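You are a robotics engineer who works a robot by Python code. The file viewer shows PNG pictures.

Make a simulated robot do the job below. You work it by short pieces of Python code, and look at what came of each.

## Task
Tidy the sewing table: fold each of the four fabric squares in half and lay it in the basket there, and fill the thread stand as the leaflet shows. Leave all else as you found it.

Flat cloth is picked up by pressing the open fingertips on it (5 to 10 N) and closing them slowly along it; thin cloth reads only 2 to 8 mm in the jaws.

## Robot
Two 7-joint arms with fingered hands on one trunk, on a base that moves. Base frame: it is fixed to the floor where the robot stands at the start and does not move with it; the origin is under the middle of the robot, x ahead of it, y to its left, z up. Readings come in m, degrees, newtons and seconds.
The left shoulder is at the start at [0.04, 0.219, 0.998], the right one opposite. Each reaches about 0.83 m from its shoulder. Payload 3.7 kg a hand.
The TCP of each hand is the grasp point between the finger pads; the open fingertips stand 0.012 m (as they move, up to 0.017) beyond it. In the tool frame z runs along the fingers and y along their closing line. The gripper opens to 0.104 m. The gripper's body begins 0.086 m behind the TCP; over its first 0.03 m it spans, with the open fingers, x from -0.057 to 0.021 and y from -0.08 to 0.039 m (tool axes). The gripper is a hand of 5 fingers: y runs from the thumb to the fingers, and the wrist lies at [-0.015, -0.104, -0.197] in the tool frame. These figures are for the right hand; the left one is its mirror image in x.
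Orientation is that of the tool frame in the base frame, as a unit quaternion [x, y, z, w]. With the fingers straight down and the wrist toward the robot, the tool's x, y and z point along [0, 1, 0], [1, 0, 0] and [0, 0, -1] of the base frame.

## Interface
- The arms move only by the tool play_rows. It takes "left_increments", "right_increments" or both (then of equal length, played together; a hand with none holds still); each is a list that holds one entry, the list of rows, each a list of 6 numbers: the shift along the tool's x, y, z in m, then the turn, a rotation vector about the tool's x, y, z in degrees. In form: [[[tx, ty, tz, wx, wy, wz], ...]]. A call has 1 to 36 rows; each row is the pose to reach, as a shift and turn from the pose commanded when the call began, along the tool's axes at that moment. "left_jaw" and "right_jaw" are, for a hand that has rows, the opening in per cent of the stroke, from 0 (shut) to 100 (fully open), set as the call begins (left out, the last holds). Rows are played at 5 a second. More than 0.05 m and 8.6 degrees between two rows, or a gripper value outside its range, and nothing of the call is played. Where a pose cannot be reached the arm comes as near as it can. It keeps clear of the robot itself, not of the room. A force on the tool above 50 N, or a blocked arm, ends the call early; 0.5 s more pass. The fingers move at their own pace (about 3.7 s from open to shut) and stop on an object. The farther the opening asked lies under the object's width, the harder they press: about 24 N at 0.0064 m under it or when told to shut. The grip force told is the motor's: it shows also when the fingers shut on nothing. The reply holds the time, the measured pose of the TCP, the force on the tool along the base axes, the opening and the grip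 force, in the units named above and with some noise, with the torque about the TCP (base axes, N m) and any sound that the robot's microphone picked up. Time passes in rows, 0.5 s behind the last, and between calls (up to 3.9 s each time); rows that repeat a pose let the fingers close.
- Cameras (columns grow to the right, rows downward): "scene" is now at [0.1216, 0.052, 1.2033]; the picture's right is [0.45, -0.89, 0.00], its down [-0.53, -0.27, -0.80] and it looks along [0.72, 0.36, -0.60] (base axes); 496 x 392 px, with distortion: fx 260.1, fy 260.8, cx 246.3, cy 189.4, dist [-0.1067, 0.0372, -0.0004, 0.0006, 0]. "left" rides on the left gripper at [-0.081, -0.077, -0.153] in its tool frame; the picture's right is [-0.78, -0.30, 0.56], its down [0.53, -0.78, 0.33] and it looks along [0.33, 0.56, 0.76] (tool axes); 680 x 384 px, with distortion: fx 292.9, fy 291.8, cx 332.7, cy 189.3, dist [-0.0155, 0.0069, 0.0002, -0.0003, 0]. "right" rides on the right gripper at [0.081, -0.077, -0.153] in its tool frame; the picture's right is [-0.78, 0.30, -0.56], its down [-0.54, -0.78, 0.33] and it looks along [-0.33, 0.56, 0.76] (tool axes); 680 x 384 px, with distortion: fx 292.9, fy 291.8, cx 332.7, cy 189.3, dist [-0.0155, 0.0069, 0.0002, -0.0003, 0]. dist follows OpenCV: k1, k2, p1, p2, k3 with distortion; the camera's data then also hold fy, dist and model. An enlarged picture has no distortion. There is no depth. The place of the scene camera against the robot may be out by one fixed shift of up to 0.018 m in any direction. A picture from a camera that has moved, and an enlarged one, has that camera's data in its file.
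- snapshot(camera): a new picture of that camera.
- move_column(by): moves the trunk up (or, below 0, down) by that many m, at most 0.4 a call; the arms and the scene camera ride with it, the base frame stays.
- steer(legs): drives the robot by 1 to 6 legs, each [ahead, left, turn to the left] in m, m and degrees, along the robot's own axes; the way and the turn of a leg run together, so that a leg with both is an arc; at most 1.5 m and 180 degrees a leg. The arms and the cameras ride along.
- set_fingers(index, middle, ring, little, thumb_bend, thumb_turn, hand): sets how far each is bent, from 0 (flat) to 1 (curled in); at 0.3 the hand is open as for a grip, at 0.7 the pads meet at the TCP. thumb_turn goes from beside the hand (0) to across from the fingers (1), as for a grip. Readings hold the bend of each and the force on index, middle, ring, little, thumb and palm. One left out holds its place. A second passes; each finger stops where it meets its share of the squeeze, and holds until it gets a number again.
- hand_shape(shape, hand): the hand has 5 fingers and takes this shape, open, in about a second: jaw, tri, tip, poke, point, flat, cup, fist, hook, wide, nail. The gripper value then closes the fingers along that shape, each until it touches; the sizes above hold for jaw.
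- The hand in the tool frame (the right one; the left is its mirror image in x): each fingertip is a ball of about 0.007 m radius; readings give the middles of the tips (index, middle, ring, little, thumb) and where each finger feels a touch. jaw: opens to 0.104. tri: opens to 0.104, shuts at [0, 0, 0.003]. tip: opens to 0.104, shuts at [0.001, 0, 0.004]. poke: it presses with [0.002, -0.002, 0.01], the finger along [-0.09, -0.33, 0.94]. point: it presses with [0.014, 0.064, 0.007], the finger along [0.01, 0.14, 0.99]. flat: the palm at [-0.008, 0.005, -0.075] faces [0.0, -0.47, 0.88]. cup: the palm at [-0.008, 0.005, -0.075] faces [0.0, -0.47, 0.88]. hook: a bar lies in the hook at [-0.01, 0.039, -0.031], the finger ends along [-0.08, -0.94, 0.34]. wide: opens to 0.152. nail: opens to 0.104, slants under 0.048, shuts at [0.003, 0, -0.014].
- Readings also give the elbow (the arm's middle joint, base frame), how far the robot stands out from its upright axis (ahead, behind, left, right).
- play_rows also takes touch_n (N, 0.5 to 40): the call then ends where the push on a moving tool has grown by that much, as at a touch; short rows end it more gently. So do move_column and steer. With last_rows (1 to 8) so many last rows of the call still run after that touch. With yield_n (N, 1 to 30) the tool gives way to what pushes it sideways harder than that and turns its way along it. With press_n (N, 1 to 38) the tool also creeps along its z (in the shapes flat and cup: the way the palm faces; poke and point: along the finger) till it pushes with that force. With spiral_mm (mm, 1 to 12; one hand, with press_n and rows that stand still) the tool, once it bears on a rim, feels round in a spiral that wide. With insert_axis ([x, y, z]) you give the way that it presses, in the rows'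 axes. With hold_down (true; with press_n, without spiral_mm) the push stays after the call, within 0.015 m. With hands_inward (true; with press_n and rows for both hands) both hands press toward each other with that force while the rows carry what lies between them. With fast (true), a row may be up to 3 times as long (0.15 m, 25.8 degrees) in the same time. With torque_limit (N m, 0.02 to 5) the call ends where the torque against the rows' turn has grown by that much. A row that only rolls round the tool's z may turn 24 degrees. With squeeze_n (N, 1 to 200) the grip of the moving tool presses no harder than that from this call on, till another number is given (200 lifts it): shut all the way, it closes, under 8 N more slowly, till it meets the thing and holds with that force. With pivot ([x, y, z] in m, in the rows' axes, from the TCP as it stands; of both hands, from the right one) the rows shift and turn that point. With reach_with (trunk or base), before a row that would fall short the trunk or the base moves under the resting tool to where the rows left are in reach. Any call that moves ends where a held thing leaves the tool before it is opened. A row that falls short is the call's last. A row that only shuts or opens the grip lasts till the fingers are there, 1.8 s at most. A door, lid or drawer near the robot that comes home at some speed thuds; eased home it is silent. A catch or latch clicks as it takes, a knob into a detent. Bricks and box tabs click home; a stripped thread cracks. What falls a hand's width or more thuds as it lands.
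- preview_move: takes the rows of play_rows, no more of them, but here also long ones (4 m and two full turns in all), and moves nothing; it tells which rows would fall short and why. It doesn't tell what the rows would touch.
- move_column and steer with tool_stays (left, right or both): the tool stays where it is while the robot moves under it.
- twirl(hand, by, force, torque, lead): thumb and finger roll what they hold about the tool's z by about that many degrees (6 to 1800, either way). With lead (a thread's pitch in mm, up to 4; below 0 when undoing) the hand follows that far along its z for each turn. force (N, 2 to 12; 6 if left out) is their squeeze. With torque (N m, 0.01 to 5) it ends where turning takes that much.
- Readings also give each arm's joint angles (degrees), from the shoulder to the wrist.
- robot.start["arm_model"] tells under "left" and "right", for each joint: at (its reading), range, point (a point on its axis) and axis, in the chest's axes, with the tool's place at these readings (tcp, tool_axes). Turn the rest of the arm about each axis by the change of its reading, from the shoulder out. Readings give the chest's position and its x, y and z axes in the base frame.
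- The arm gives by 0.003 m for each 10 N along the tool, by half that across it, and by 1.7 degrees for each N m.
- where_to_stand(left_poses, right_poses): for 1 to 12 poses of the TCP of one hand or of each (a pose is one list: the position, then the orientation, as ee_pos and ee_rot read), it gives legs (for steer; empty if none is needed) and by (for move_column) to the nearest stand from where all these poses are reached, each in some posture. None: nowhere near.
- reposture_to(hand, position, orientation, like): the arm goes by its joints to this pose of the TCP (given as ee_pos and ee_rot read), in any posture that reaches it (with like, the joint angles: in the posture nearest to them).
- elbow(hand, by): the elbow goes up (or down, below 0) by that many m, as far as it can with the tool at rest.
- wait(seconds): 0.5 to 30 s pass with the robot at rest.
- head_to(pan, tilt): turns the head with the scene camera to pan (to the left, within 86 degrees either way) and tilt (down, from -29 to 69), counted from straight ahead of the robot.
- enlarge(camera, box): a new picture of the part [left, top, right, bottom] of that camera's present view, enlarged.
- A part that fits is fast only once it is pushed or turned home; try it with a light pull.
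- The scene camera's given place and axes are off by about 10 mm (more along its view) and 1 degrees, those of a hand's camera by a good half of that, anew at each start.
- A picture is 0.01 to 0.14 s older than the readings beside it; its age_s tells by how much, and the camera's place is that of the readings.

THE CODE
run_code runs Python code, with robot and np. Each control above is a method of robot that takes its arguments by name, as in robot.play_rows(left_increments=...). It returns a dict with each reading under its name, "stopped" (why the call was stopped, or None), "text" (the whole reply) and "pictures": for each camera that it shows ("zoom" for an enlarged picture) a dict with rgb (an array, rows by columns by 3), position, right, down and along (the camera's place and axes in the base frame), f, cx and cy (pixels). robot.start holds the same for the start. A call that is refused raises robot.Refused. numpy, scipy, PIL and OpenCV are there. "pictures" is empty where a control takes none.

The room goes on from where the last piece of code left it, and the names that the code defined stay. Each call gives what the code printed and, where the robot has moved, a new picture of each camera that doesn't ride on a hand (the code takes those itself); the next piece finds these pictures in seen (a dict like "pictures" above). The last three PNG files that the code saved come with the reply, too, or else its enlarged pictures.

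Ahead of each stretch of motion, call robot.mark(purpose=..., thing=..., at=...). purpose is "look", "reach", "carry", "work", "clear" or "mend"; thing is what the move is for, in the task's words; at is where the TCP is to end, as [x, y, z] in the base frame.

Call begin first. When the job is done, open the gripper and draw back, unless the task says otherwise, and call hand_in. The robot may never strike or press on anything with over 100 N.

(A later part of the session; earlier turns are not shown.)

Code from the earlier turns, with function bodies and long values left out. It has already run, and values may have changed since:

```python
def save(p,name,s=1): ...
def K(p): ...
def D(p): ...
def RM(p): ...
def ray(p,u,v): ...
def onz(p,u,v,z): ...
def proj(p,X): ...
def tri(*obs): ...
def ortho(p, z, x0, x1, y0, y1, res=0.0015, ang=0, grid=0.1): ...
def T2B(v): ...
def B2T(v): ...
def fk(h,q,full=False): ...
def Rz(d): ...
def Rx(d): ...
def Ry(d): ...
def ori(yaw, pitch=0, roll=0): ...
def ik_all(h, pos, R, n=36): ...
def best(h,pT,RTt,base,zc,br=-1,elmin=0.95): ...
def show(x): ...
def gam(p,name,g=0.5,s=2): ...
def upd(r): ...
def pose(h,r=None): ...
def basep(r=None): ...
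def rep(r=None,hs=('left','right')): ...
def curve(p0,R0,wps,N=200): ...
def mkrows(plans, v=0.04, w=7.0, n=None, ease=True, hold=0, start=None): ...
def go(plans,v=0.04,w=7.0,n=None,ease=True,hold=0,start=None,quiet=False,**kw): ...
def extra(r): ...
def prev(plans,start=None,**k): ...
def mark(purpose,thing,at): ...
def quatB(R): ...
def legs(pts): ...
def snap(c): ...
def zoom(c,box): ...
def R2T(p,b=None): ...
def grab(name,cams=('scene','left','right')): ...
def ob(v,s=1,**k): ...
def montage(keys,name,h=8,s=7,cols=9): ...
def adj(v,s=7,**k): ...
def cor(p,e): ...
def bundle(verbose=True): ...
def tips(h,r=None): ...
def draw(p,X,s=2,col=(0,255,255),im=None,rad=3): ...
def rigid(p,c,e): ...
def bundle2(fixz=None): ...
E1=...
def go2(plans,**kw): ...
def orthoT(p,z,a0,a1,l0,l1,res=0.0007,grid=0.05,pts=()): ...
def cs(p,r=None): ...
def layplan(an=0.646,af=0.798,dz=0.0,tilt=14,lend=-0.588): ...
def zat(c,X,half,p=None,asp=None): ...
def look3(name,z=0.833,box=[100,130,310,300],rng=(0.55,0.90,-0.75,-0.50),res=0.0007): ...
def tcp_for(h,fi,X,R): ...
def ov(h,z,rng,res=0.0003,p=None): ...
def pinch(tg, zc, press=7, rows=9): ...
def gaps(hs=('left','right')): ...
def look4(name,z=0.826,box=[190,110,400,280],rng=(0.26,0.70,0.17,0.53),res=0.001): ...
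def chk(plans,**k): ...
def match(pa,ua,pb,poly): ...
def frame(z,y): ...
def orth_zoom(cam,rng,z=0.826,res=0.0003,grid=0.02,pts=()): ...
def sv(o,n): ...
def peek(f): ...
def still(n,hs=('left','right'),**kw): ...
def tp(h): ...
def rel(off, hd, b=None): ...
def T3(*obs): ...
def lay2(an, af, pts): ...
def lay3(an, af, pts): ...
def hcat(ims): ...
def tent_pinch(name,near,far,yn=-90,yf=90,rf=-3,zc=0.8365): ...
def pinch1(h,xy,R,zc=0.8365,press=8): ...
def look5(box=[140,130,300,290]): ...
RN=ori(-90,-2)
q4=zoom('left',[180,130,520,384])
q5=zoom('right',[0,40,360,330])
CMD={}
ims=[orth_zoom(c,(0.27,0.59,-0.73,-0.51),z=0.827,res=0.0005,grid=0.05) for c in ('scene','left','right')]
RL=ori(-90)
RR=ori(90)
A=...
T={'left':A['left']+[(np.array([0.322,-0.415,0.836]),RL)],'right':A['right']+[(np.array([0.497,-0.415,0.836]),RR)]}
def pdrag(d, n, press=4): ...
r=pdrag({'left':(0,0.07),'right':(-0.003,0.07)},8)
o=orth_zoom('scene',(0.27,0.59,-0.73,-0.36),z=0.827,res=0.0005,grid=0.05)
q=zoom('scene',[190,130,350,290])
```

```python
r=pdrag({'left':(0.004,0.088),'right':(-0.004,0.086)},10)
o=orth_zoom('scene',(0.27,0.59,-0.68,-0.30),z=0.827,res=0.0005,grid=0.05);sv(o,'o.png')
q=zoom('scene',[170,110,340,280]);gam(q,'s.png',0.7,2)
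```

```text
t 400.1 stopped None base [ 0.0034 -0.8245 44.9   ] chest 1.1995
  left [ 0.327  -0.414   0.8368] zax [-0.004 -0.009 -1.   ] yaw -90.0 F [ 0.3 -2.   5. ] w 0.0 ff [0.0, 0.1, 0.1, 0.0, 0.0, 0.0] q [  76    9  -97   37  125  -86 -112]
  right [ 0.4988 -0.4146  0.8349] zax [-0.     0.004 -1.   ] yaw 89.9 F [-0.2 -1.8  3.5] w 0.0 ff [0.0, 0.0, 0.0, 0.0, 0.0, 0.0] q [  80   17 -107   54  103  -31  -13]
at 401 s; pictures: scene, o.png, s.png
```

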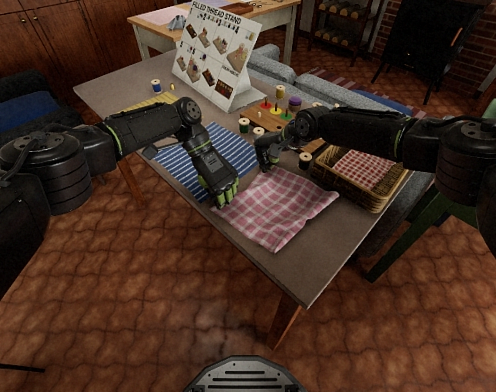

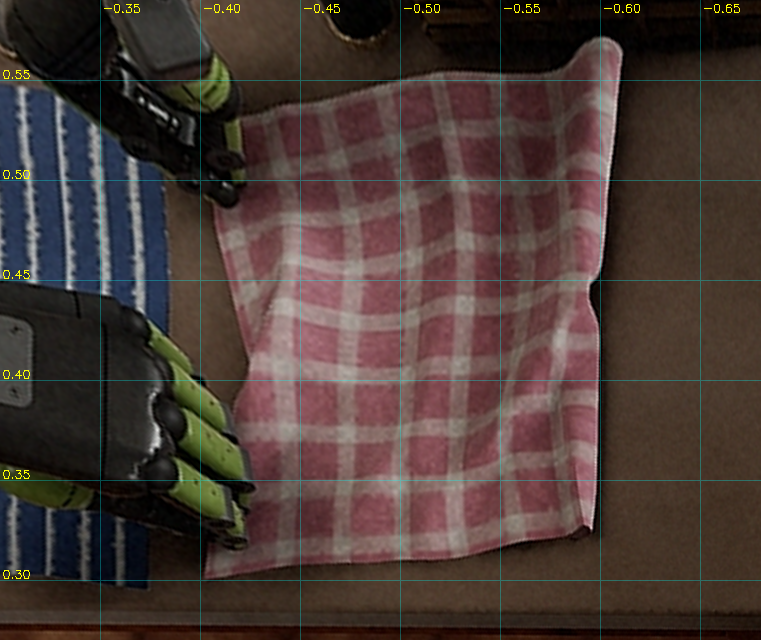

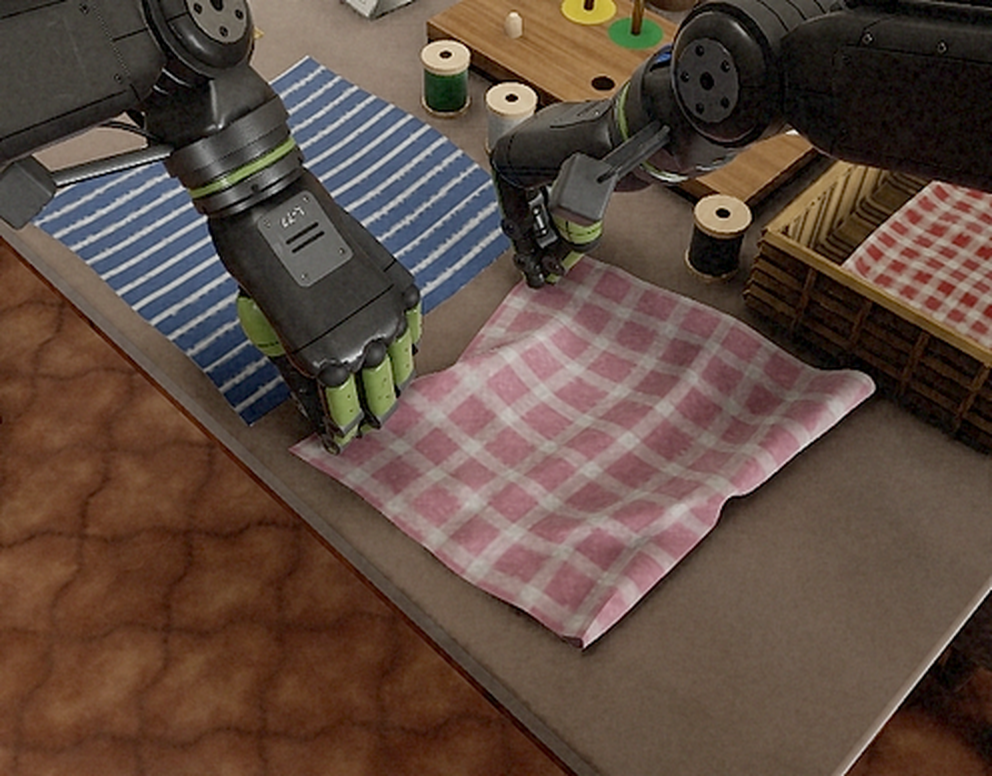

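```python
mark('reach','pink fabric square',[0.353,-0.526,0.85])
RN=ori(-90,0);RF=ori(90,1,0)
A={'left':[(np.array([0.328,-0.418,0.858)if False else np.array([0.328,-0.418,0.858]),RL)]} if False else None
```

```text
Traceback (most recent call last):
  File "code124", line 4
    A={'left':[(np.array([0.328,-0.418,0.858)if False else np.array([0.328,-0.418,0.858]),RL)]} if False else None
                                            ^
SyntaxError: closing parenthesis ')' does not match opening parenthesis '['
at 401 s; pictures: none, as the robot has not moved
```

```python
mark('reach','pink fabric square',[0.353,-0.526,0.85])
RN=ori(-90,0);RF=ori(90,1,0)
A={'left':[(np.array([0.328,-0.418,0.858]),RL),(np.array([0.34,-0.47,0.878]),RL),(np.array([0.353,-0.526,0.872]),RN),(np.array([0.353,-0.526,0.852]),RN)],
   'right':[(np.array([0.498,-0.418,0.858]),RR),(np.array([0.502,-0.47,0.878]),RR),(np.array([0.51,-0.528,0.872]),RF),(np.array([0.51,-0.528,0.852]),RF)]}
chk(A)
r=go2({h:A[h][:1] for h in A},v=0.012,w=4,quiet=True)
r=go2({h:A[h][1:] for h in A},v=0.018,w=4,left_jaw=38,right_jaw=38)
o2=orth_zoom('right',(0.42,0.58,-0.64,-0.39),res=0.0003,grid=0.05,pts=tp('right'));sv(o2,'o2.png')
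o3=orth_zoom('left',(0.28,0.43,-0.64,-0.39),res=0.0003,grid=0.05,pts=tp('left'));sv(o3,'o3.png')
o1=orth_zoom('scene',(0.28,0.58,-0.64,-0.38),res=0.0003,grid=0.05,pts=tp('left')+tp('right'));sv(o1,'o1.png')
for h in ('left','right'):
    print(h,np.round([B2T(x) for x in tips(h)],4).tolist())
```

```text
t 406.8 stopped None base [ 0.0034 -0.8245 44.9   ] chest 1.2039
  left [ 0.3526 -0.5257  0.8492] zax [ 0.003  0.005 -1.   ] yaw -90.2 F [ 0.3 -0.2 -0.2] w 0.0384 ff [0.0, 0.0, 0.0, 0.0, 0.1, 0.1] q [ 77   8 -98  58 122 -73 -94]
  right [ 0.5099 -0.5288  0.8511] zax [-0.003  0.012 -1.   ] yaw 90.3 F [-0.7  0.3  0.1] w 0.036 ff [0.0, 0.0, 0.0, 0.1, 0.0, 0.0] q [  86   39 -113   83   91  -26   -1]
   > left joints allow a turn about the tool's z of: [80.0, -50.0]
   > right joints allow a turn about the tool's z of: [0.0, 0.0]
left [[0.3461, -0.552, 0.8447], [0.3634, -0.552, 0.8446], [0.3796, -0.5535, 0.8488], [0.3951, -0.5549, 0.8623], [0.3523, -0.4977, 0.8459]]
right [[0.5043, -0.5017, 0.8476], [0.5205, -0.5014, 0.8468], [0.5366, -0.5019, 0.8501], [0.5524, -0.4998, 0.8635], [0.5106, -0.5561, 0.8472]]
at 407 s; pictures: scene, o2.png, o3.png, o1.png
```

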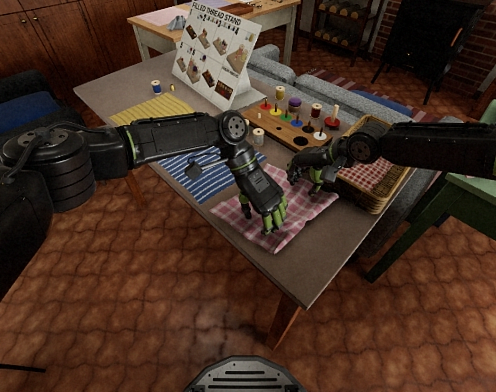

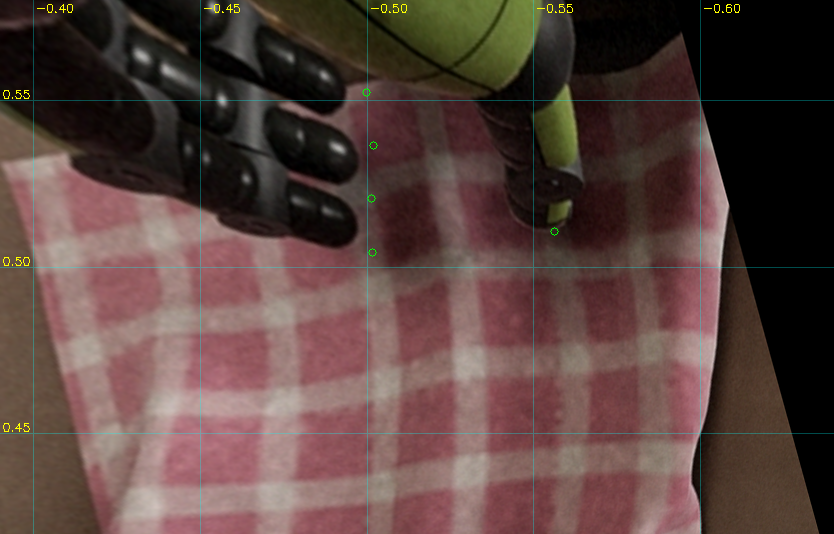

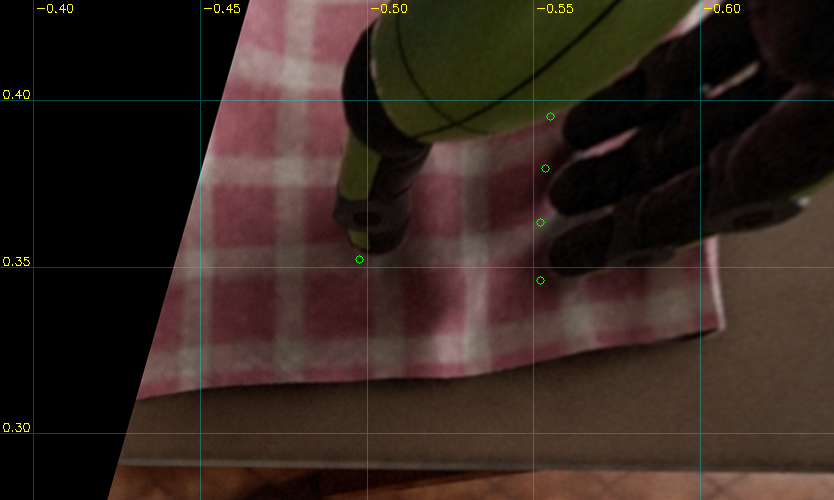

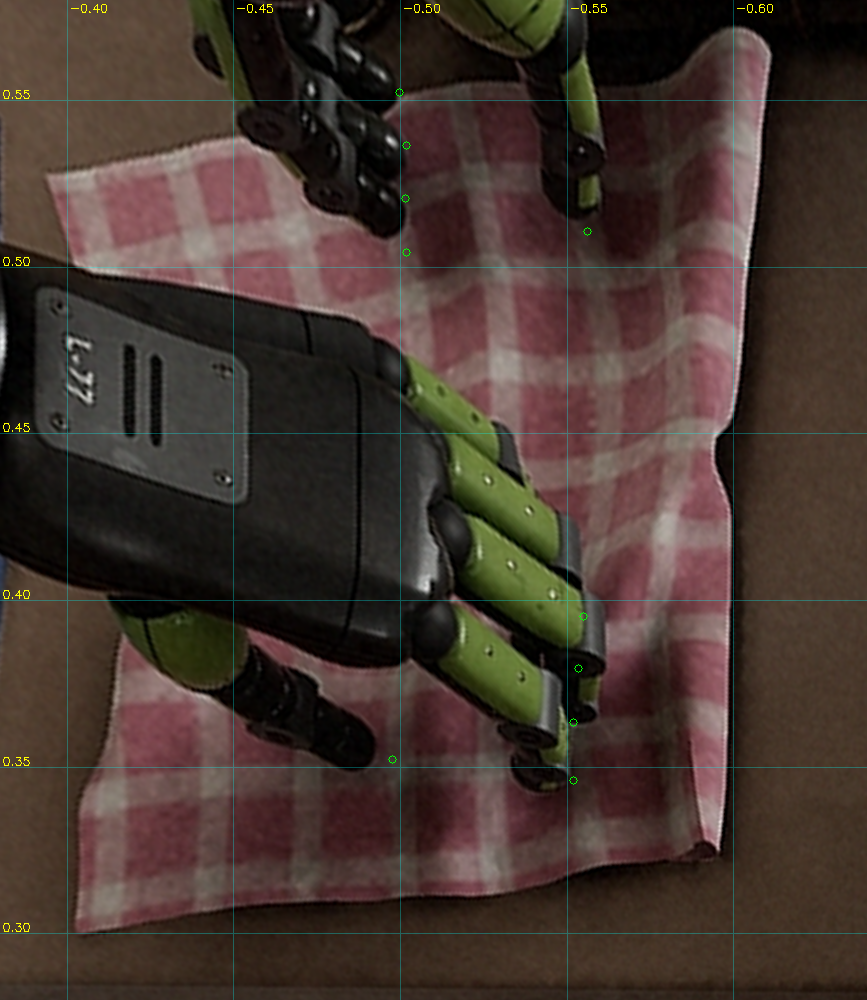

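```python
def bal(r,hs=('left','right')):
    for h in hs:
        p,R=pose(h,r);M=R.T@B2T(r[h+'_moment'])if False else R.T@(B2T(np.array(r[h+'_moment']))-B2T(np.zeros(3)))
        print(h,'moment tool',np.round(M,3))
RF=ori(96,1,0)
mark('work','pink fabric square',[0.356,-0.5275,0.836])
r=still(2);M0={h:np.array(r[h+'_moment']) for h in ('left','right')};bal(r)
r=go2({'left':[(np.array([0.356,-0.5275,0.846]),RN),(np.array([0.356,-0.5275,0.8375]),RN)],'right':[(np.array([0.510,-0.5255,0.846]),RF),(np.array([0.510,-0.5255,0.8375]),RF)]},v=0.004,w=3,ease=False,touch_n=3,quiet=True)
r=still(6,press_n=10);rep(r);bal(r)
for h in ('left','right'):
    print(h,np.round([B2T(x) for x in tips(h)],4).tolist())
```

```text
left moment tool [-0.007 -0.058  0.02 ]
right moment tool [ 0.081 -0.075  0.039]
t 410.9 stopped None base [ 0.0035 -0.8246 44.9   ] chest 1.2037
  left [ 0.3556 -0.5287  0.8364] zax [ 0.002 -0.001 -1.   ] yaw -90.0 F [ 0.4 -1.8  9.1] w 0.0352 ff [0.2, 0.0, 0.0, 0.0, 0.0, 0.1] q [ 75   6 -98  54 121 -74 -96]
  right [ 0.5102 -0.5253  0.8356] zax [-0.002  0.016 -1.   ] yaw 96.1 F [-1.2 -2.2  9.4] w 0.0416 ff [0.0, 0.0, 0.0, 0.1, 0.0, 0.0] q [  80   38 -108   77  100  -28  -19]
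left moment tool [-0.307 -0.104  0.009]
right moment tool [ 0.215 -0.11   0.108]
left [[0.3497, -0.5535, 0.832], [0.3664, -0.554, 0.8335], [0.3829, -0.5496, 0.8365], [0.3982, -0.5515, 0.8495], [0.3567, -0.5091, 0.8345]]
right [[0.502, -0.4989, 0.8321], [0.5177, -0.4972, 0.8322], [0.5342, -0.4959, 0.8347], [0.5497, -0.4923, 0.8483], [0.513, -0.5548, 0.8317]]
at 411 s; pictures: scene
```

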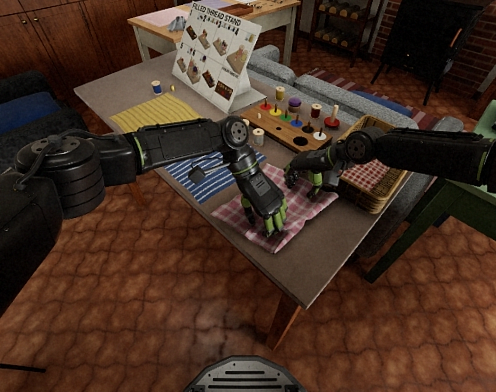

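```python
print(r['text'][:2500])
o2=orth_zoom('right',(0.42,0.58,-0.64,-0.39),res=0.0003,grid=0.05,pts=tp('right'));sv(o2,'o2.png')
o3=orth_zoom('left',(0.28,0.43,-0.64,-0.39),res=0.0003,grid=0.05,pts=tp('left'));sv(o3,'o3.png')
o1=orth_zoom('scene',(0.28,0.58,-0.64,-0.38),res=0.0003,grid=0.05,pts=tp('left')+tp('right'));sv(o1,'o1.png')
```

```text
t: 410.9
left_ee_pos: [0.6359, -0.0397, 0.8364]
left_ee_rot: [0.897, 0.442, 0.001, 0.0]
left_wrist_force: [1.7, -0.8, 9.1]
left_mean force: [0.61, -0.29, 8.68]
left_moment: [-0.27, -0.18, -0.01]
left_width: 0.0352
left_finger_force: 1.4
left_shape: jaw
left_bend: [0.56, 0.57, 0.6, 0.6, 0.58, 1.0]
left_finger forces: [0.2, 0.0, 0.0, 0.0, 0.0, 0.1]
left_fingertips: [[-0.0059, 0.0248, 0.0044], [0.0108, 0.0253, 0.0029], [0.0273, 0.0209, 0.0], [0.0426, 0.0228, -0.013], [0.0011, -0.0196, 0.0019]]
left_joint angles: [74.8, 5.6, -97.7, 54.1, 121.4, -73.7, -95.7]
left_elbow: [0.3832, -0.1829, 1.1179]
right_ee_pos: [0.7274, 0.085, 0.8356]
right_ee_rot: [-0.489, 0.872, 0.007, -0.004]
right_wrist_force: [1.0, -2.3, 9.4]
right_mean force: [0.31, -1.67, 7.62]
right_moment: [-0.02, -0.24, -0.11]
right_width: 0.0416
right_finger_force: 0.1
right_shape: jaw
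right_bend: [0.55, 0.55, 0.55, 0.55, 0.53, 1.0]
right_finger forces: [0.0, 0.0, 0.0, 0.1, 0.0, 0.0]
right_fingertips: [[0.0054, 0.0271, 0.0039], [-0.0104, 0.0271, 0.0038], [-0.0269, 0.0267, 0.0013], [-0.0427, 0.0289, -0.0122], [0.0004, -0.0296, 0.0034]]
right_joint angles: [80.5, 37.7, -107.8, 77.2, 100.0, -28.5, -18.8]
right_elbow: [1.013, -0.1501, 1.155]
left joints allow a turn about the tool's z of: [40.0, -50.0]
right joints allow a turn about the tool's z of: [0.0, -60.0]
trunk travel left (down, up): [-0.441, 0.03]
robot x, y, heading: [0.6563, -0.4992, 97.4]
stands out: [0.64, 0.31, 0.3, 0.47]
chest position: [0.6577, -0.4955, 1.2037]
chest axes: [[-0.1287, 0.9917, -0.0009], [-0.9917, -0.1287, 0.001], [0.0009, 0.001, 1.0]]
head pan, tilt: [-0.1, 50.0]
at 411 s; pictures: o2.png, o3.png, o1.png
```

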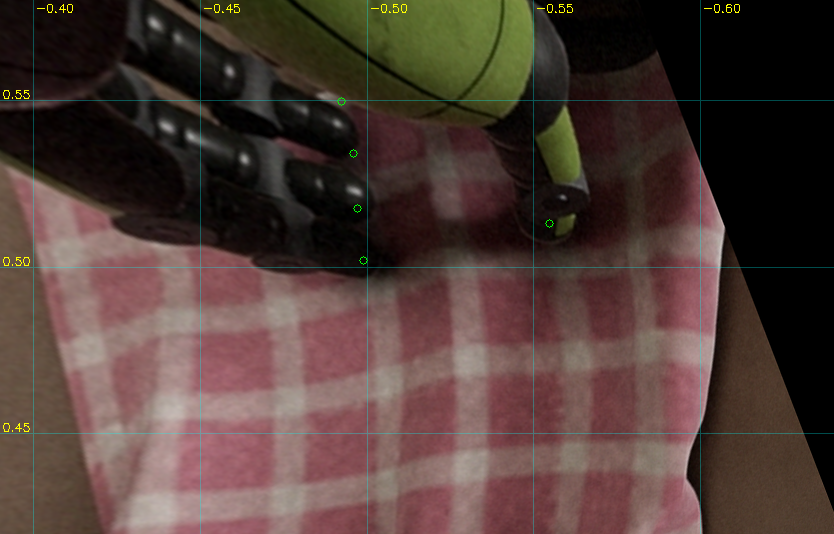

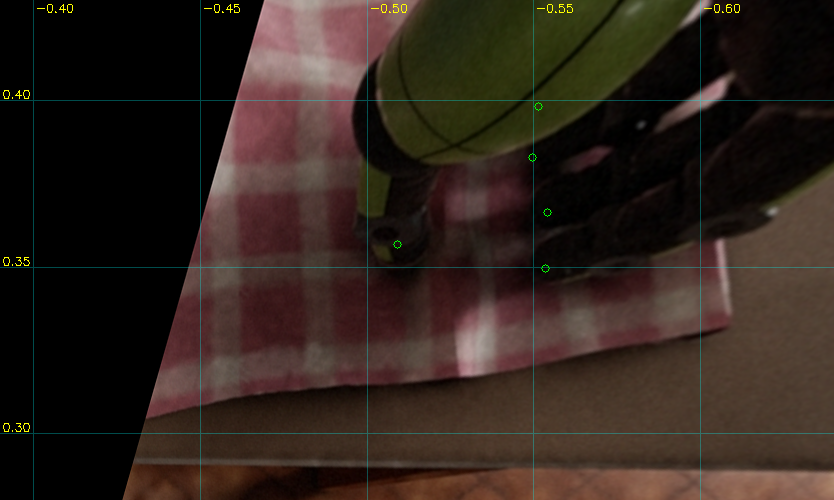

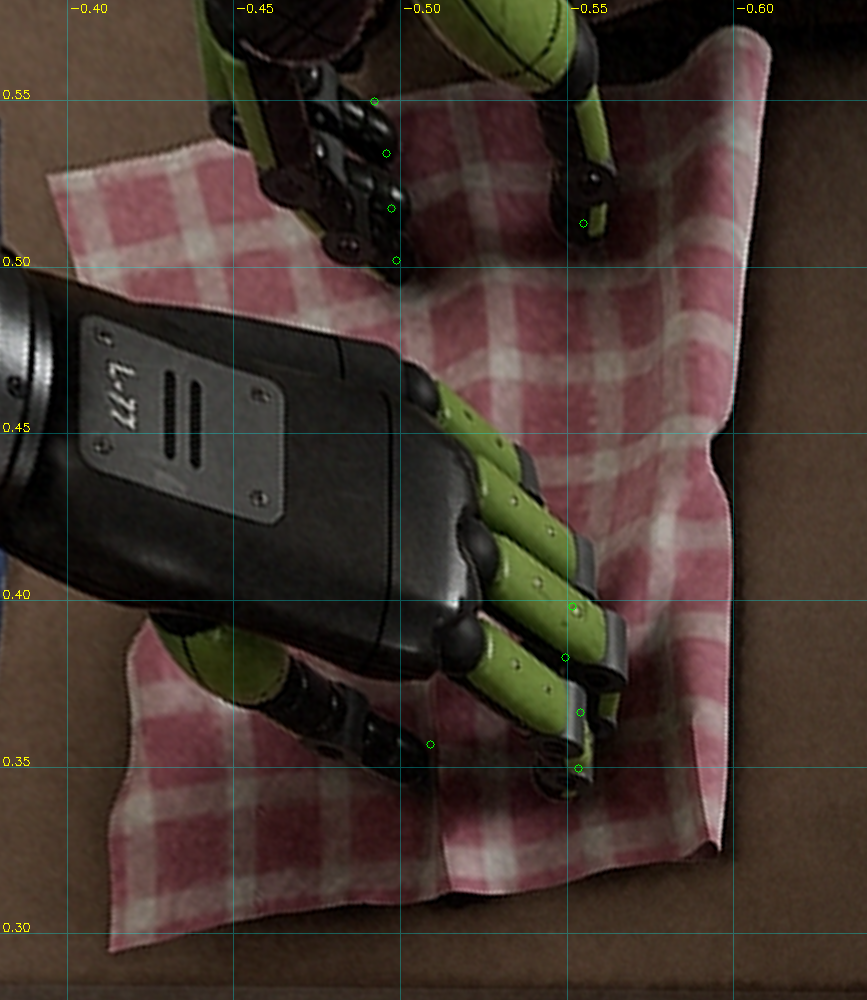

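```python
# pitch>0 (thumb lower) = rotation about tool x by -pitch
print((ori(90).T@ori(90,1)).round(4))
def tipx(d,press=10,n=3):
    kw={h+'_increments':[[[0,0,0,-v,0,0]]*n] for h,v in d.items()}
    r=robot.play_rows(**kw,press_n=press);upd(r)
    for h in d: CMD[h]=None
    return r
def bal2(r,hs=('left','right')):
    for h in hs:
        p,R=pose(h,r);M=R.T@(B2T(np.array(r[h+'_moment'])-M0[h])-B2T(np.zeros(3)));N=r[h+'_wrist_force'][2]
        print(h,'N',N,'load centre y %.4f x %.4f'%(-M[0]/N,M[1]/N),r[h+'_fingertips'])
r=tipx({'left':1.0,'right':-0.8});rep(r);bal2(r)
```

```text
[[ 1.      0.      0.    ]
 [ 0.      0.9998  0.0175]
 [ 0.     -0.0175  0.9998]]
t 412.0 stopped None base [ 0.0035 -0.8244 44.9   ] chest 1.2037
  left [ 0.356  -0.5275  0.8361] zax [ 0.    -0.009 -1.   ] yaw -90.1 F [ 0.3 -1.8  9.2] w 0.0352 ff [0.0, 0.1, 0.0, 0.0, 4.2, 0.0] q [ 75   6 -97  54 122 -74 -96]
  right [ 0.5098 -0.5221  0.8348] zax [-0.002  0.012 -1.   ] yaw 95.9 F [-0.6  2.9  9. ] w 0.032 ff [0.0, 0.0, 0.0, 0.0, 0.0, 0.1] q [  81   37 -108   77  100  -28  -18]
left N 9.2 load centre y 0.0016 x -0.0056 [[-0.0056, 0.0264, 0.0042], [0.0113, 0.0239, 0.002], [0.027, 0.0206, 0.0], [0.0417, 0.0219, -0.0133], [-0.0005, -0.0209, 0.0019]]
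right N 9.0 load centre y 0.0175 x -0.0115 [[0.0066, 0.0212, 0.0035], [-0.0111, 0.0237, 0.0033], [-0.0274, 0.0191, 0.0016], [-0.0443, 0.0198, -0.0112], [-0.0001, -0.0208, 0.001]]
at 412 s; pictures: scene
```

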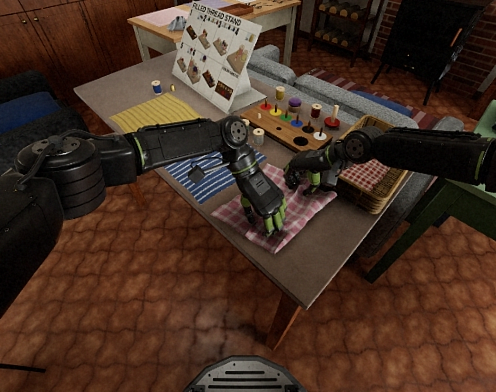

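```python
r=tipx({'left':0.0,'right':0.7},press=9);bal2(r)
r=still(8,press_n=9,left_jaw=0,right_jaw=0);rep(r);bal2(r)
gaps()
o2=orth_zoom('right',(0.42,0.58,-0.64,-0.39),res=0.0003,grid=0.05,pts=tp('right'));sv(o2,'o2.png')
o3=orth_zoom('left',(0.28,0.43,-0.64,-0.39),res=0.0003,grid=0.05,pts=tp('left'));sv(o3,'o3.png')
o1=orth_zoom('scene',(0.28,0.58,-0.64,-0.38),res=0.0003,grid=0.05,pts=tp('left')+tp('right'));sv(o1,'o1.png')
```

```text
left N 9.1 load centre y 0.0001 x -0.0055 [[-0.0056, 0.0264, 0.0042], [0.0113, 0.0239, 0.002], [0.027, 0.0206, 0.0], [0.0417, 0.0219, -0.0133], [-0.0005, -0.0209, 0.0019]]
right N 9.8 load centre y -0.0042 x -0.0050 [[0.0068, 0.0215, 0.0043], [-0.0112, 0.0227, 0.0038], [-0.0273, 0.017, -0.0002], [-0.0423, 0.0194, -0.0126], [-0.0007, -0.0191, 0.0017]]
t 415.1 stopped None base [ 0.0034 -0.8245 44.9   ] chest 1.2039
  left [ 0.357  -0.5271  0.8362] zax [ 0.003 -0.013 -1.   ] yaw -90.0 F [ 3.4 -0.4  8.7] w 0.0068 ff [0.0, 0.0, 0.0, 0.0, 0.0, 0.0] q [ 74   5 -97  53 122 -74 -97]
  right [ 0.5087 -0.5251  0.8349] zax [-0.003  0.019 -1.   ] yaw 96.5 F [-4.7 -4.  11.2] w 0.0064 ff [0.6, 0.0, 0.1, 0.0, 0.0, 0.1] q [  80   38 -107   77  100  -29  -20]
left N 8.7 load centre y 0.0177 x -0.0023 [[-0.0071, 0.0126, 0.0035], [0.0108, 0.0104, 0.0046], [0.027, 0.0064, -0.0008], [0.0427, 0.0095, -0.0136], [-0.0031, 0.0013, -0.001]]
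right N 11.2 load centre y 0.0116 x 0.0050 [[0.0042, 0.0107, 0.0039], [-0.0109, 0.0079, 0.0025], [-0.0264, 0.0055, 0.0013], [-0.0431, 0.0067, -0.0124], [0.0009, -0.0009, -0.0009]]
left gaps [0.0128 0.0175] [[-0.0071, 0.0126, 0.0035], [0.0108, 0.0104, 0.0046], [-0.0031, 0.0013, -0.001]] [0.0, 0.0, 0.0, 0.0, 0.0, 0.0]
right gaps [0.013  0.0151] [[0.0042, 0.0107, 0.0039], [-0.0109, 0.0079, 0.0025], [0.0009, -0.0009, -0.0009]] [0.6, 0.0, 0.1, 0.0, 0.0, 0.1]
at 417 s; pictures: scene, o2.png, o3.png, o1.png
```

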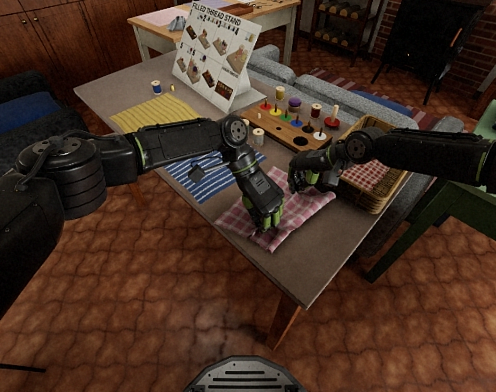

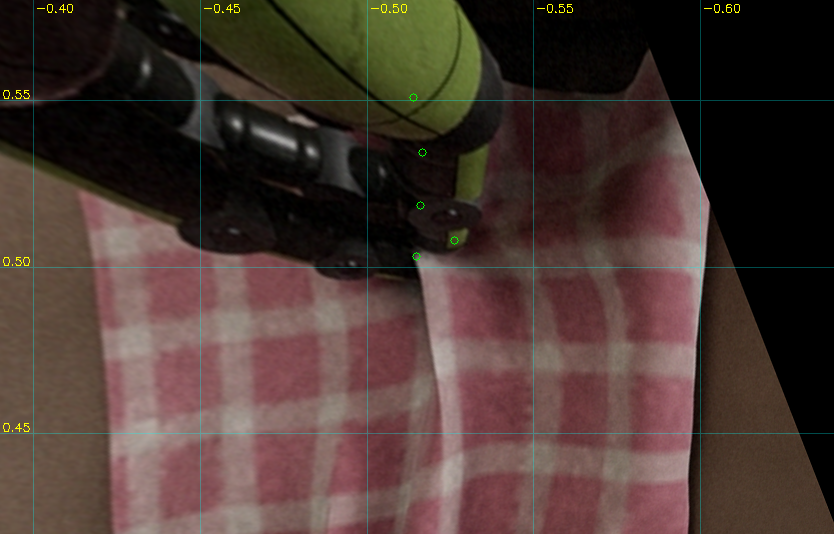

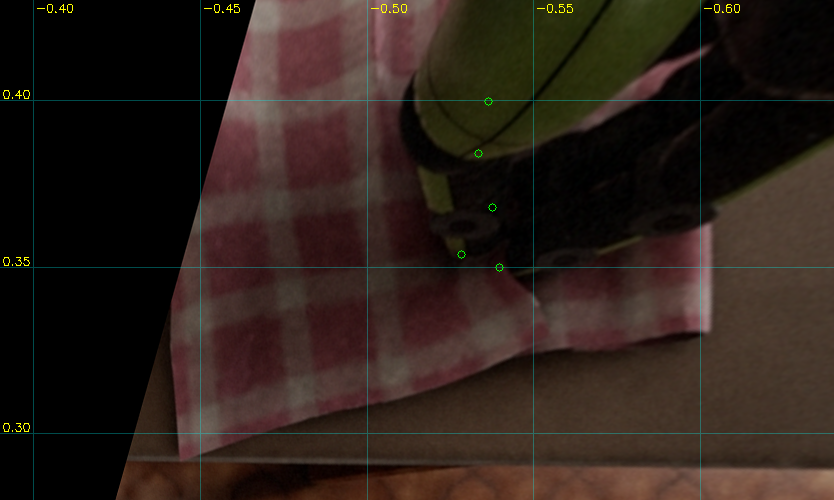

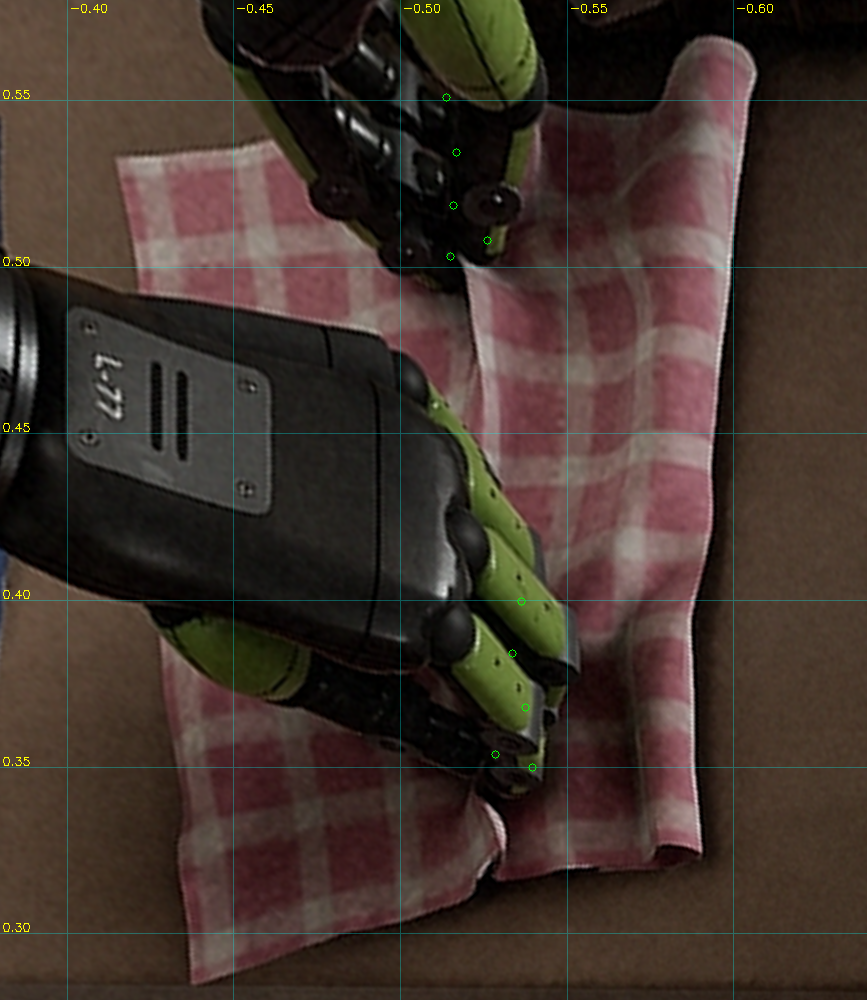

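```python
mark('work','pink fabric square',[0.36,-0.53,1.0])
A={'left':[(np.array([0.3595,-0.528,0.85]),ori(-90,1)),(np.array([0.360,-0.528,0.895]),ori(-90))],
   'right':[(np.array([0.508,-0.526,0.85]),ori(95,1)),(np.array([0.509,-0.528,0.895]),ori(92))]}
r=go2(A,v=0.012,w=3,hold=2)
gaps()
o2=orth_zoom('right',(0.36,0.58,-0.64,-0.39),res=0.0003,grid=0.05,pts=tp('right'));sv(o2,'o2.png')
o3=orth_zoom('left',(0.28,0.43,-0.64,-0.39),res=0.0003,grid=0.05,pts=tp('left'));sv(o3,'o3.png')
q=zoom('scene',[200,130,360,280]);gam(q,'s.png',0.7,2)
```

```text
t 419.9 stopped None base [ 0.0034 -0.8245 44.9   ] chest 1.2035
  left [ 0.3605 -0.5279  0.8887] zax [ 0.001  0.002 -1.   ] yaw -89.9 F [ 7.1 -0.4 -0.8] w 0.0016 ff [0.0, 0.0, 0.0, 0.0, 0.0, 0.0] q [ 80   8 -97  60 123 -76 -90]
  right [ 0.5063 -0.5277  0.8884] zax [-0.007 -0.01  -1.   ] yaw 92.1 F [-7.6  0.5  0.3] w 0.0 ff [0.0, 0.0, 0.0, 0.0, 0.0, 0.0] q [  90   40 -111   85   94  -32   -4]
   > left joints allow a turn about the tool's z of: [90.0, -60.0]
   > right joints allow a turn about the tool's z of: [0.0, -80.0]
left gaps [0.0127 0.0123] [[-0.0032, 0.0117, 0.0041], [0.0107, 0.0068, 0.0042], [0.0012, 0.0008, -0.0008]] [0.0, 0.0, 0.0, 0.0, 0.0, 0.0]
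right gaps [0.0101 0.0138] [[0.004, 0.0097, 0.0054], [-0.0121, 0.0038, 0.0012], [0.0015, 0.0017, -0.0003]] [0.0, 0.0, 0.0, 0.0, 0.0, 0.0]
at 420 s; pictures: scene, o2.png, o3.png, s.png
```

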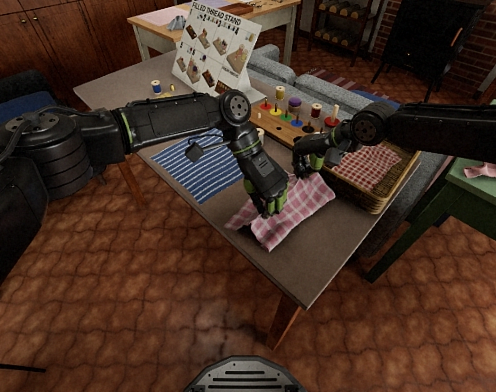

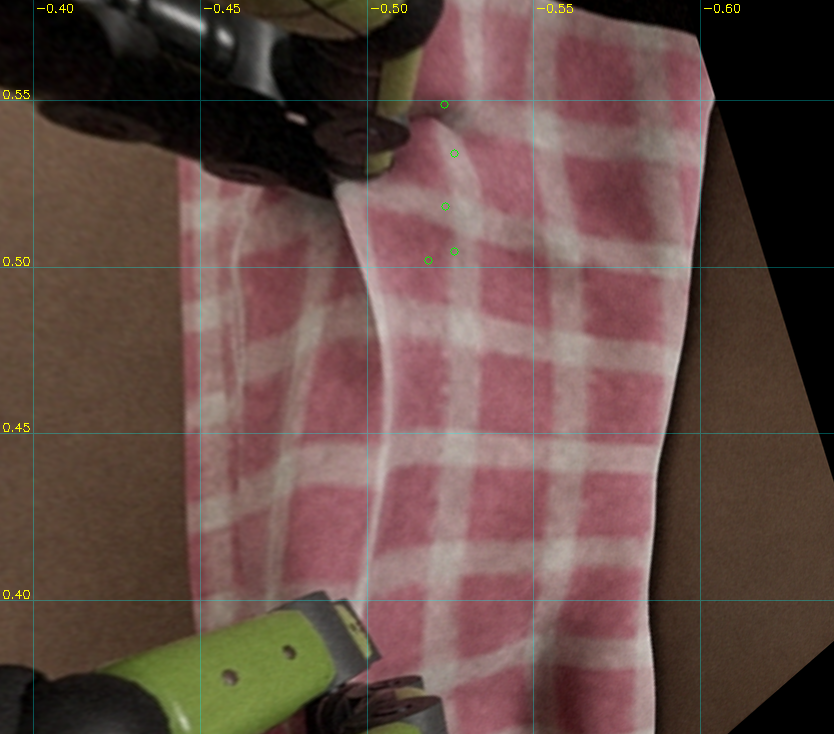

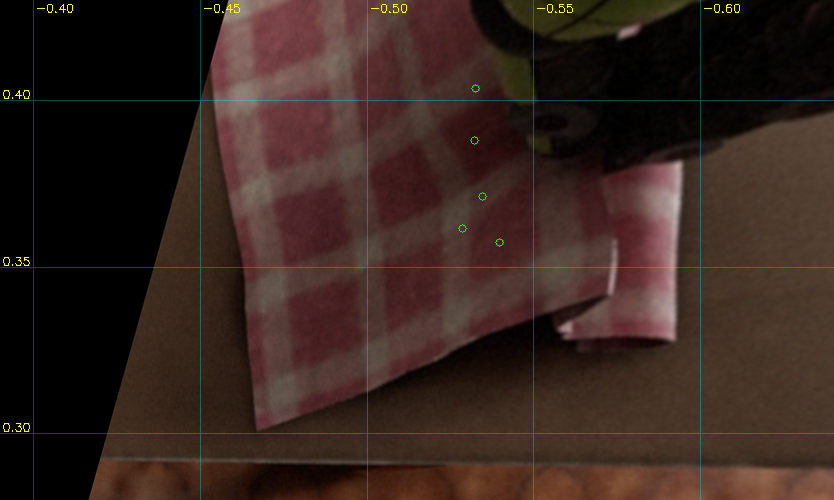

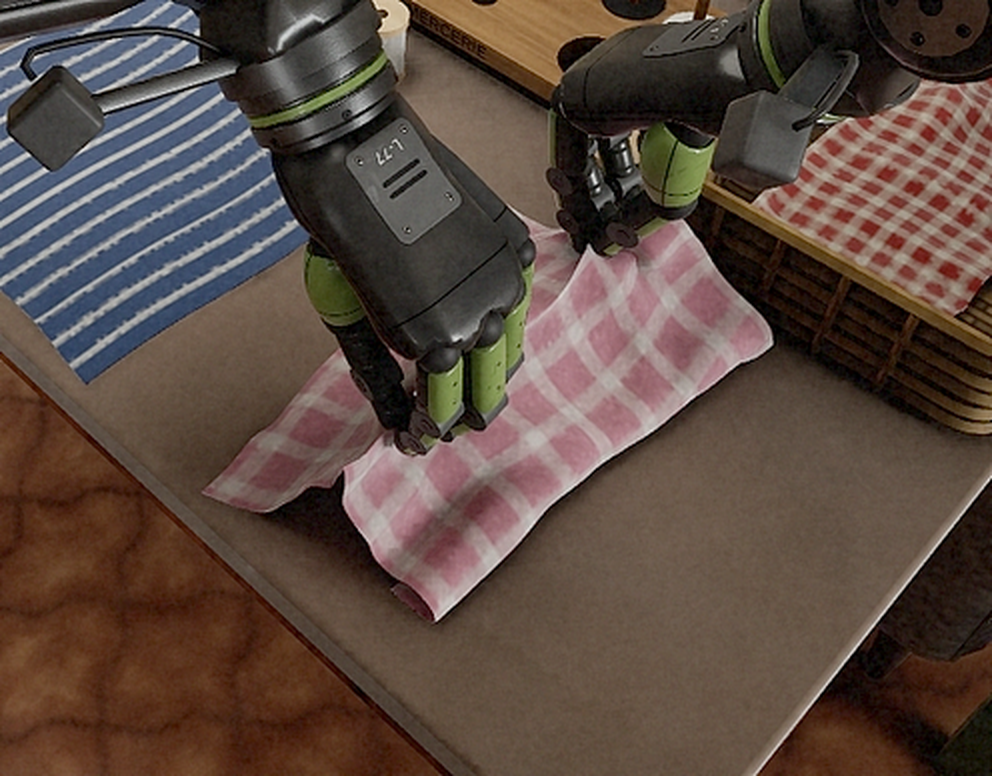

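```python
A={'left':[(np.array([0.364,-0.529,0.91]),ori(-90)),(np.array([0.364,-0.54,1.0]),ori(-90))],
   'right':[(np.array([0.505,-0.529,0.91]),ori(91)),(np.array([0.505,-0.54,1.0]),ori(90))]}
chk(A)
r=go2(A,v=0.015,w=3,hold=3)
gaps()
q,pl,pr=look5([190,110,350,260])
```

```text
t 422.7 stopped None base [ 0.0034 -0.8245 44.9   ] chest 1.2047
  left [ 0.3632 -0.5396  0.9996] zax [-0.003  0.004 -1.   ] yaw -89.9 F [ 3.3 -0.4 -0.7] w 0.0016 ff [0.0, 0.0, 0.0, 0.0, 0.0, 0.1] q [ 90   9 -91  66 127 -82 -81]
  right [ 0.5065 -0.5399  1.0008] zax [ 0.004  0.007 -1.   ] yaw 89.6 F [-3.5  0.5  0.3] w 0.0 ff [0.0, 0.0, 0.1, 0.1, 0.1, 0.0] q [ 102   46 -108   94   96  -43    3]
   > left joints allow a turn about the tool's z of: [90.0, -70.0]
   > right joints allow a turn about the tool's z of: [110.0, -100.0]
left gaps [0.0127 0.0123] [[-0.0032, 0.0117, 0.0041], [0.0107, 0.0068, 0.0042], [0.0012, 0.0008, -0.0008]] [0.0, 0.0, 0.0, 0.0, 0.0, 0.1]
right gaps [0.0105 0.0138] [[0.0026, 0.0108, 0.0049], [-0.0121, 0.0038, 0.0012], [0.0015, 0.0017, -0.0003]] [0.0, 0.0, 0.1, 0.1, 0.1, 0.0]
at 423 s; pictures: scene, s.png, l.png, r.png
```

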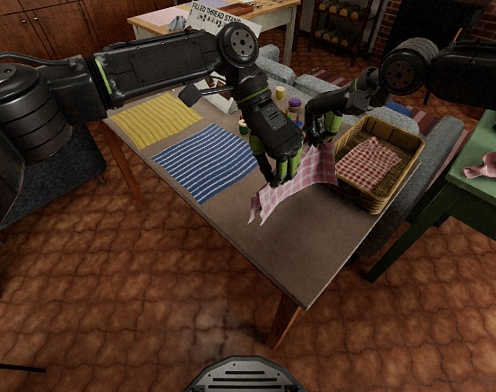

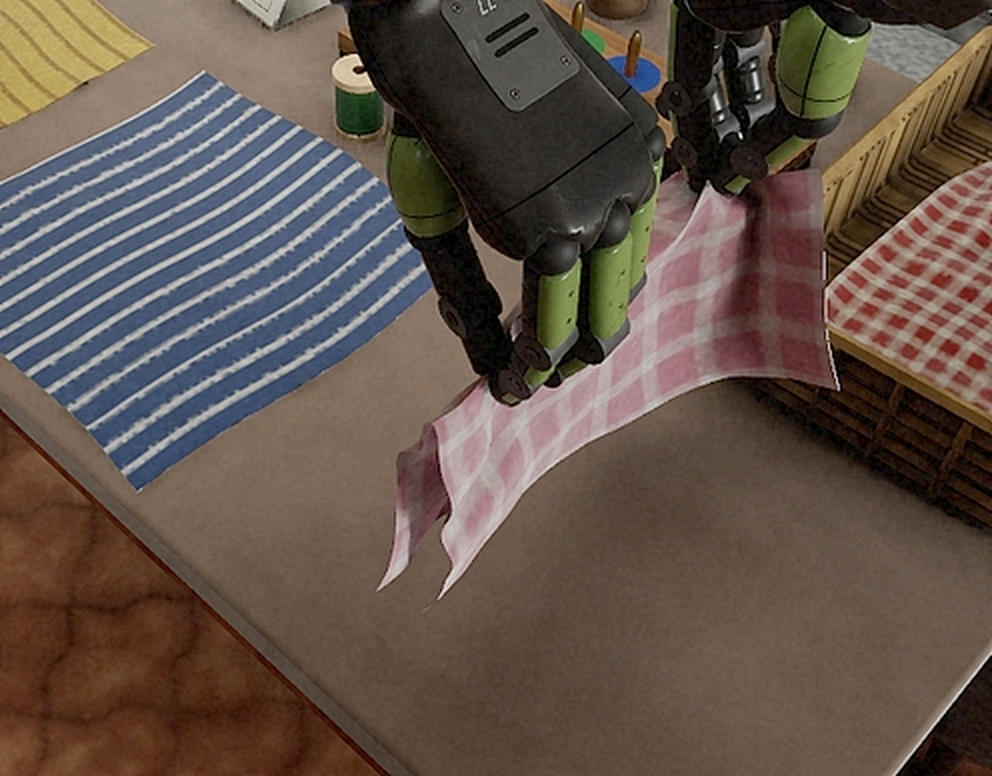

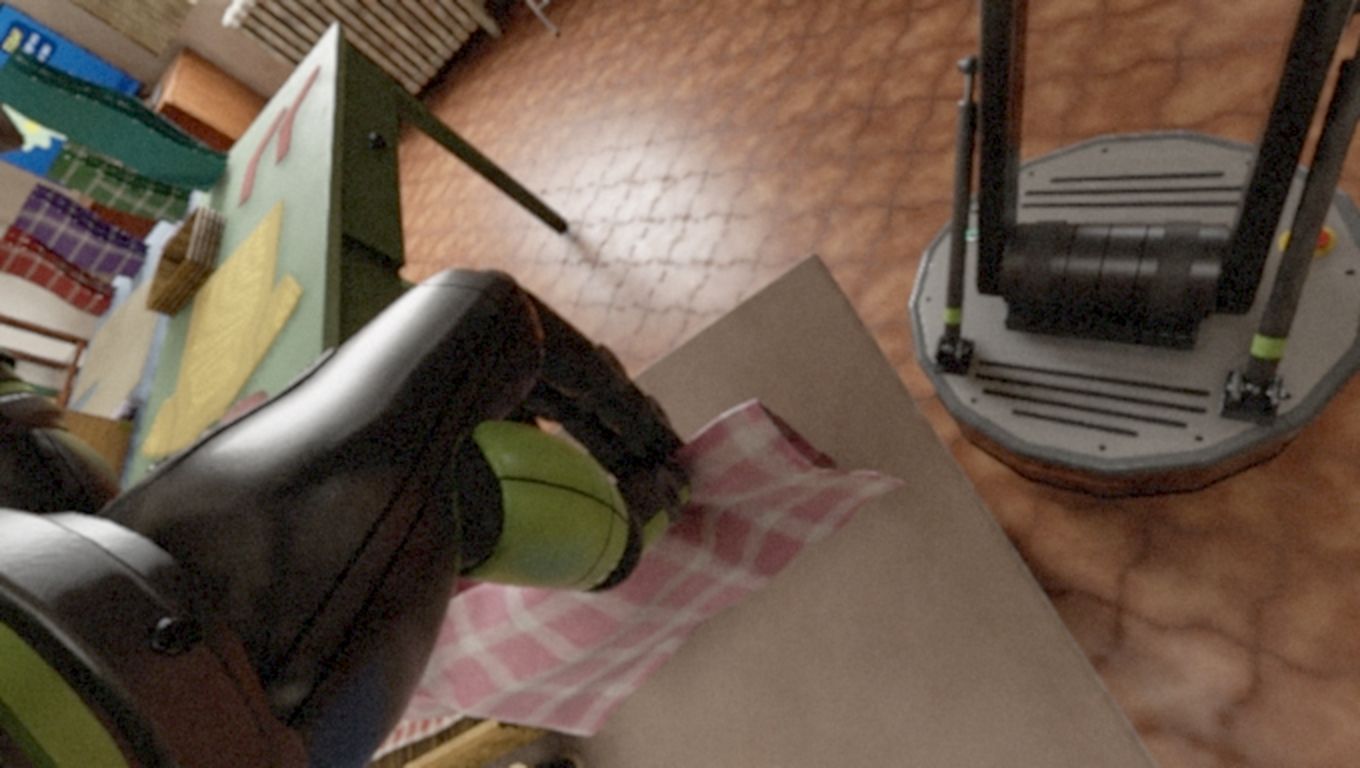

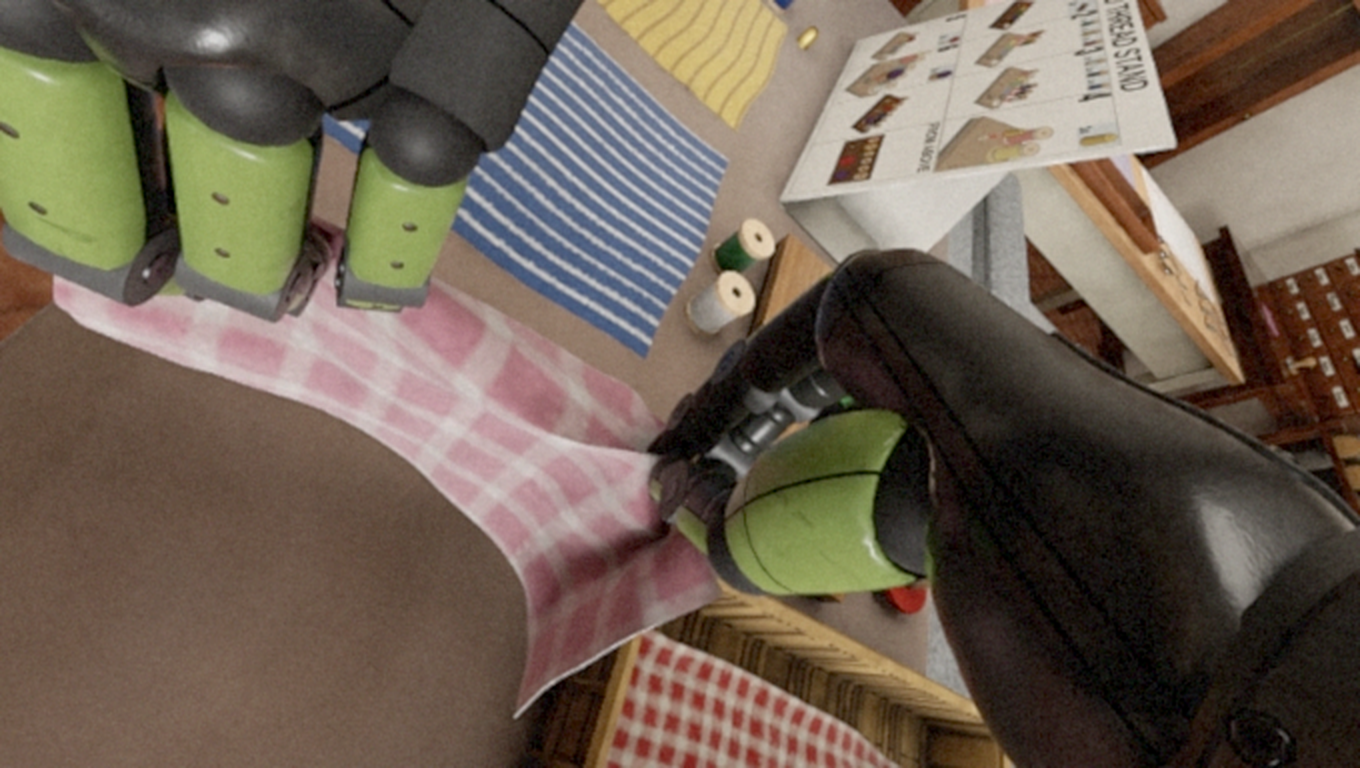

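```python
cq=cs(q);cl=cor(pl,E1['l']);cr=cor(pr,E1['r'])
print('near L',T3((cq,376/2,592/2),(cl,905/2,482/2)))
print('near R',[B2T(onz(cq,424/2,610/2,z)) for z in (0.88,0.89,0.9)])
print('far R',T3((cq,840/2,391/2),(cr,514/2,718/2)))
print('far L',[B2T(onz(cl,595/2,737/2,z)) for z in (0.87,0.88,0.89,0.90)])
q4=zoom('left',[170,250,370,384]);gam(q4,'l.png',0.6,2)
q3=zoom('scene',[235,165,300,235]);gam(q3,'s2.png',0.6,2)
q5=zoom('right',[150,130,400,384]);gam(q5,'r.png',0.7,2)
```

```text
near L (array([ 0.3079, -0.5324,  0.8982]), [0.0029, 0.0029])
near R [array([ 0.321, -0.544,  0.88 ]), array([ 0.3164, -0.5479,  0.89  ]), array([ 0.3118, -0.5519,  0.9   ])]
far R (array([ 0.5239, -0.6111,  0.9067]), [0.0011, 0.0011])
far L [array([ 0.5215, -0.4989,  0.87  ]), array([ 0.5132, -0.4976,  0.88  ]), array([ 0.5048, -0.4964,  0.89  ]), array([ 0.4965, -0.4951,  0.9   ])]
at 423 s; pictures: l.png, s2.png, r.png
```

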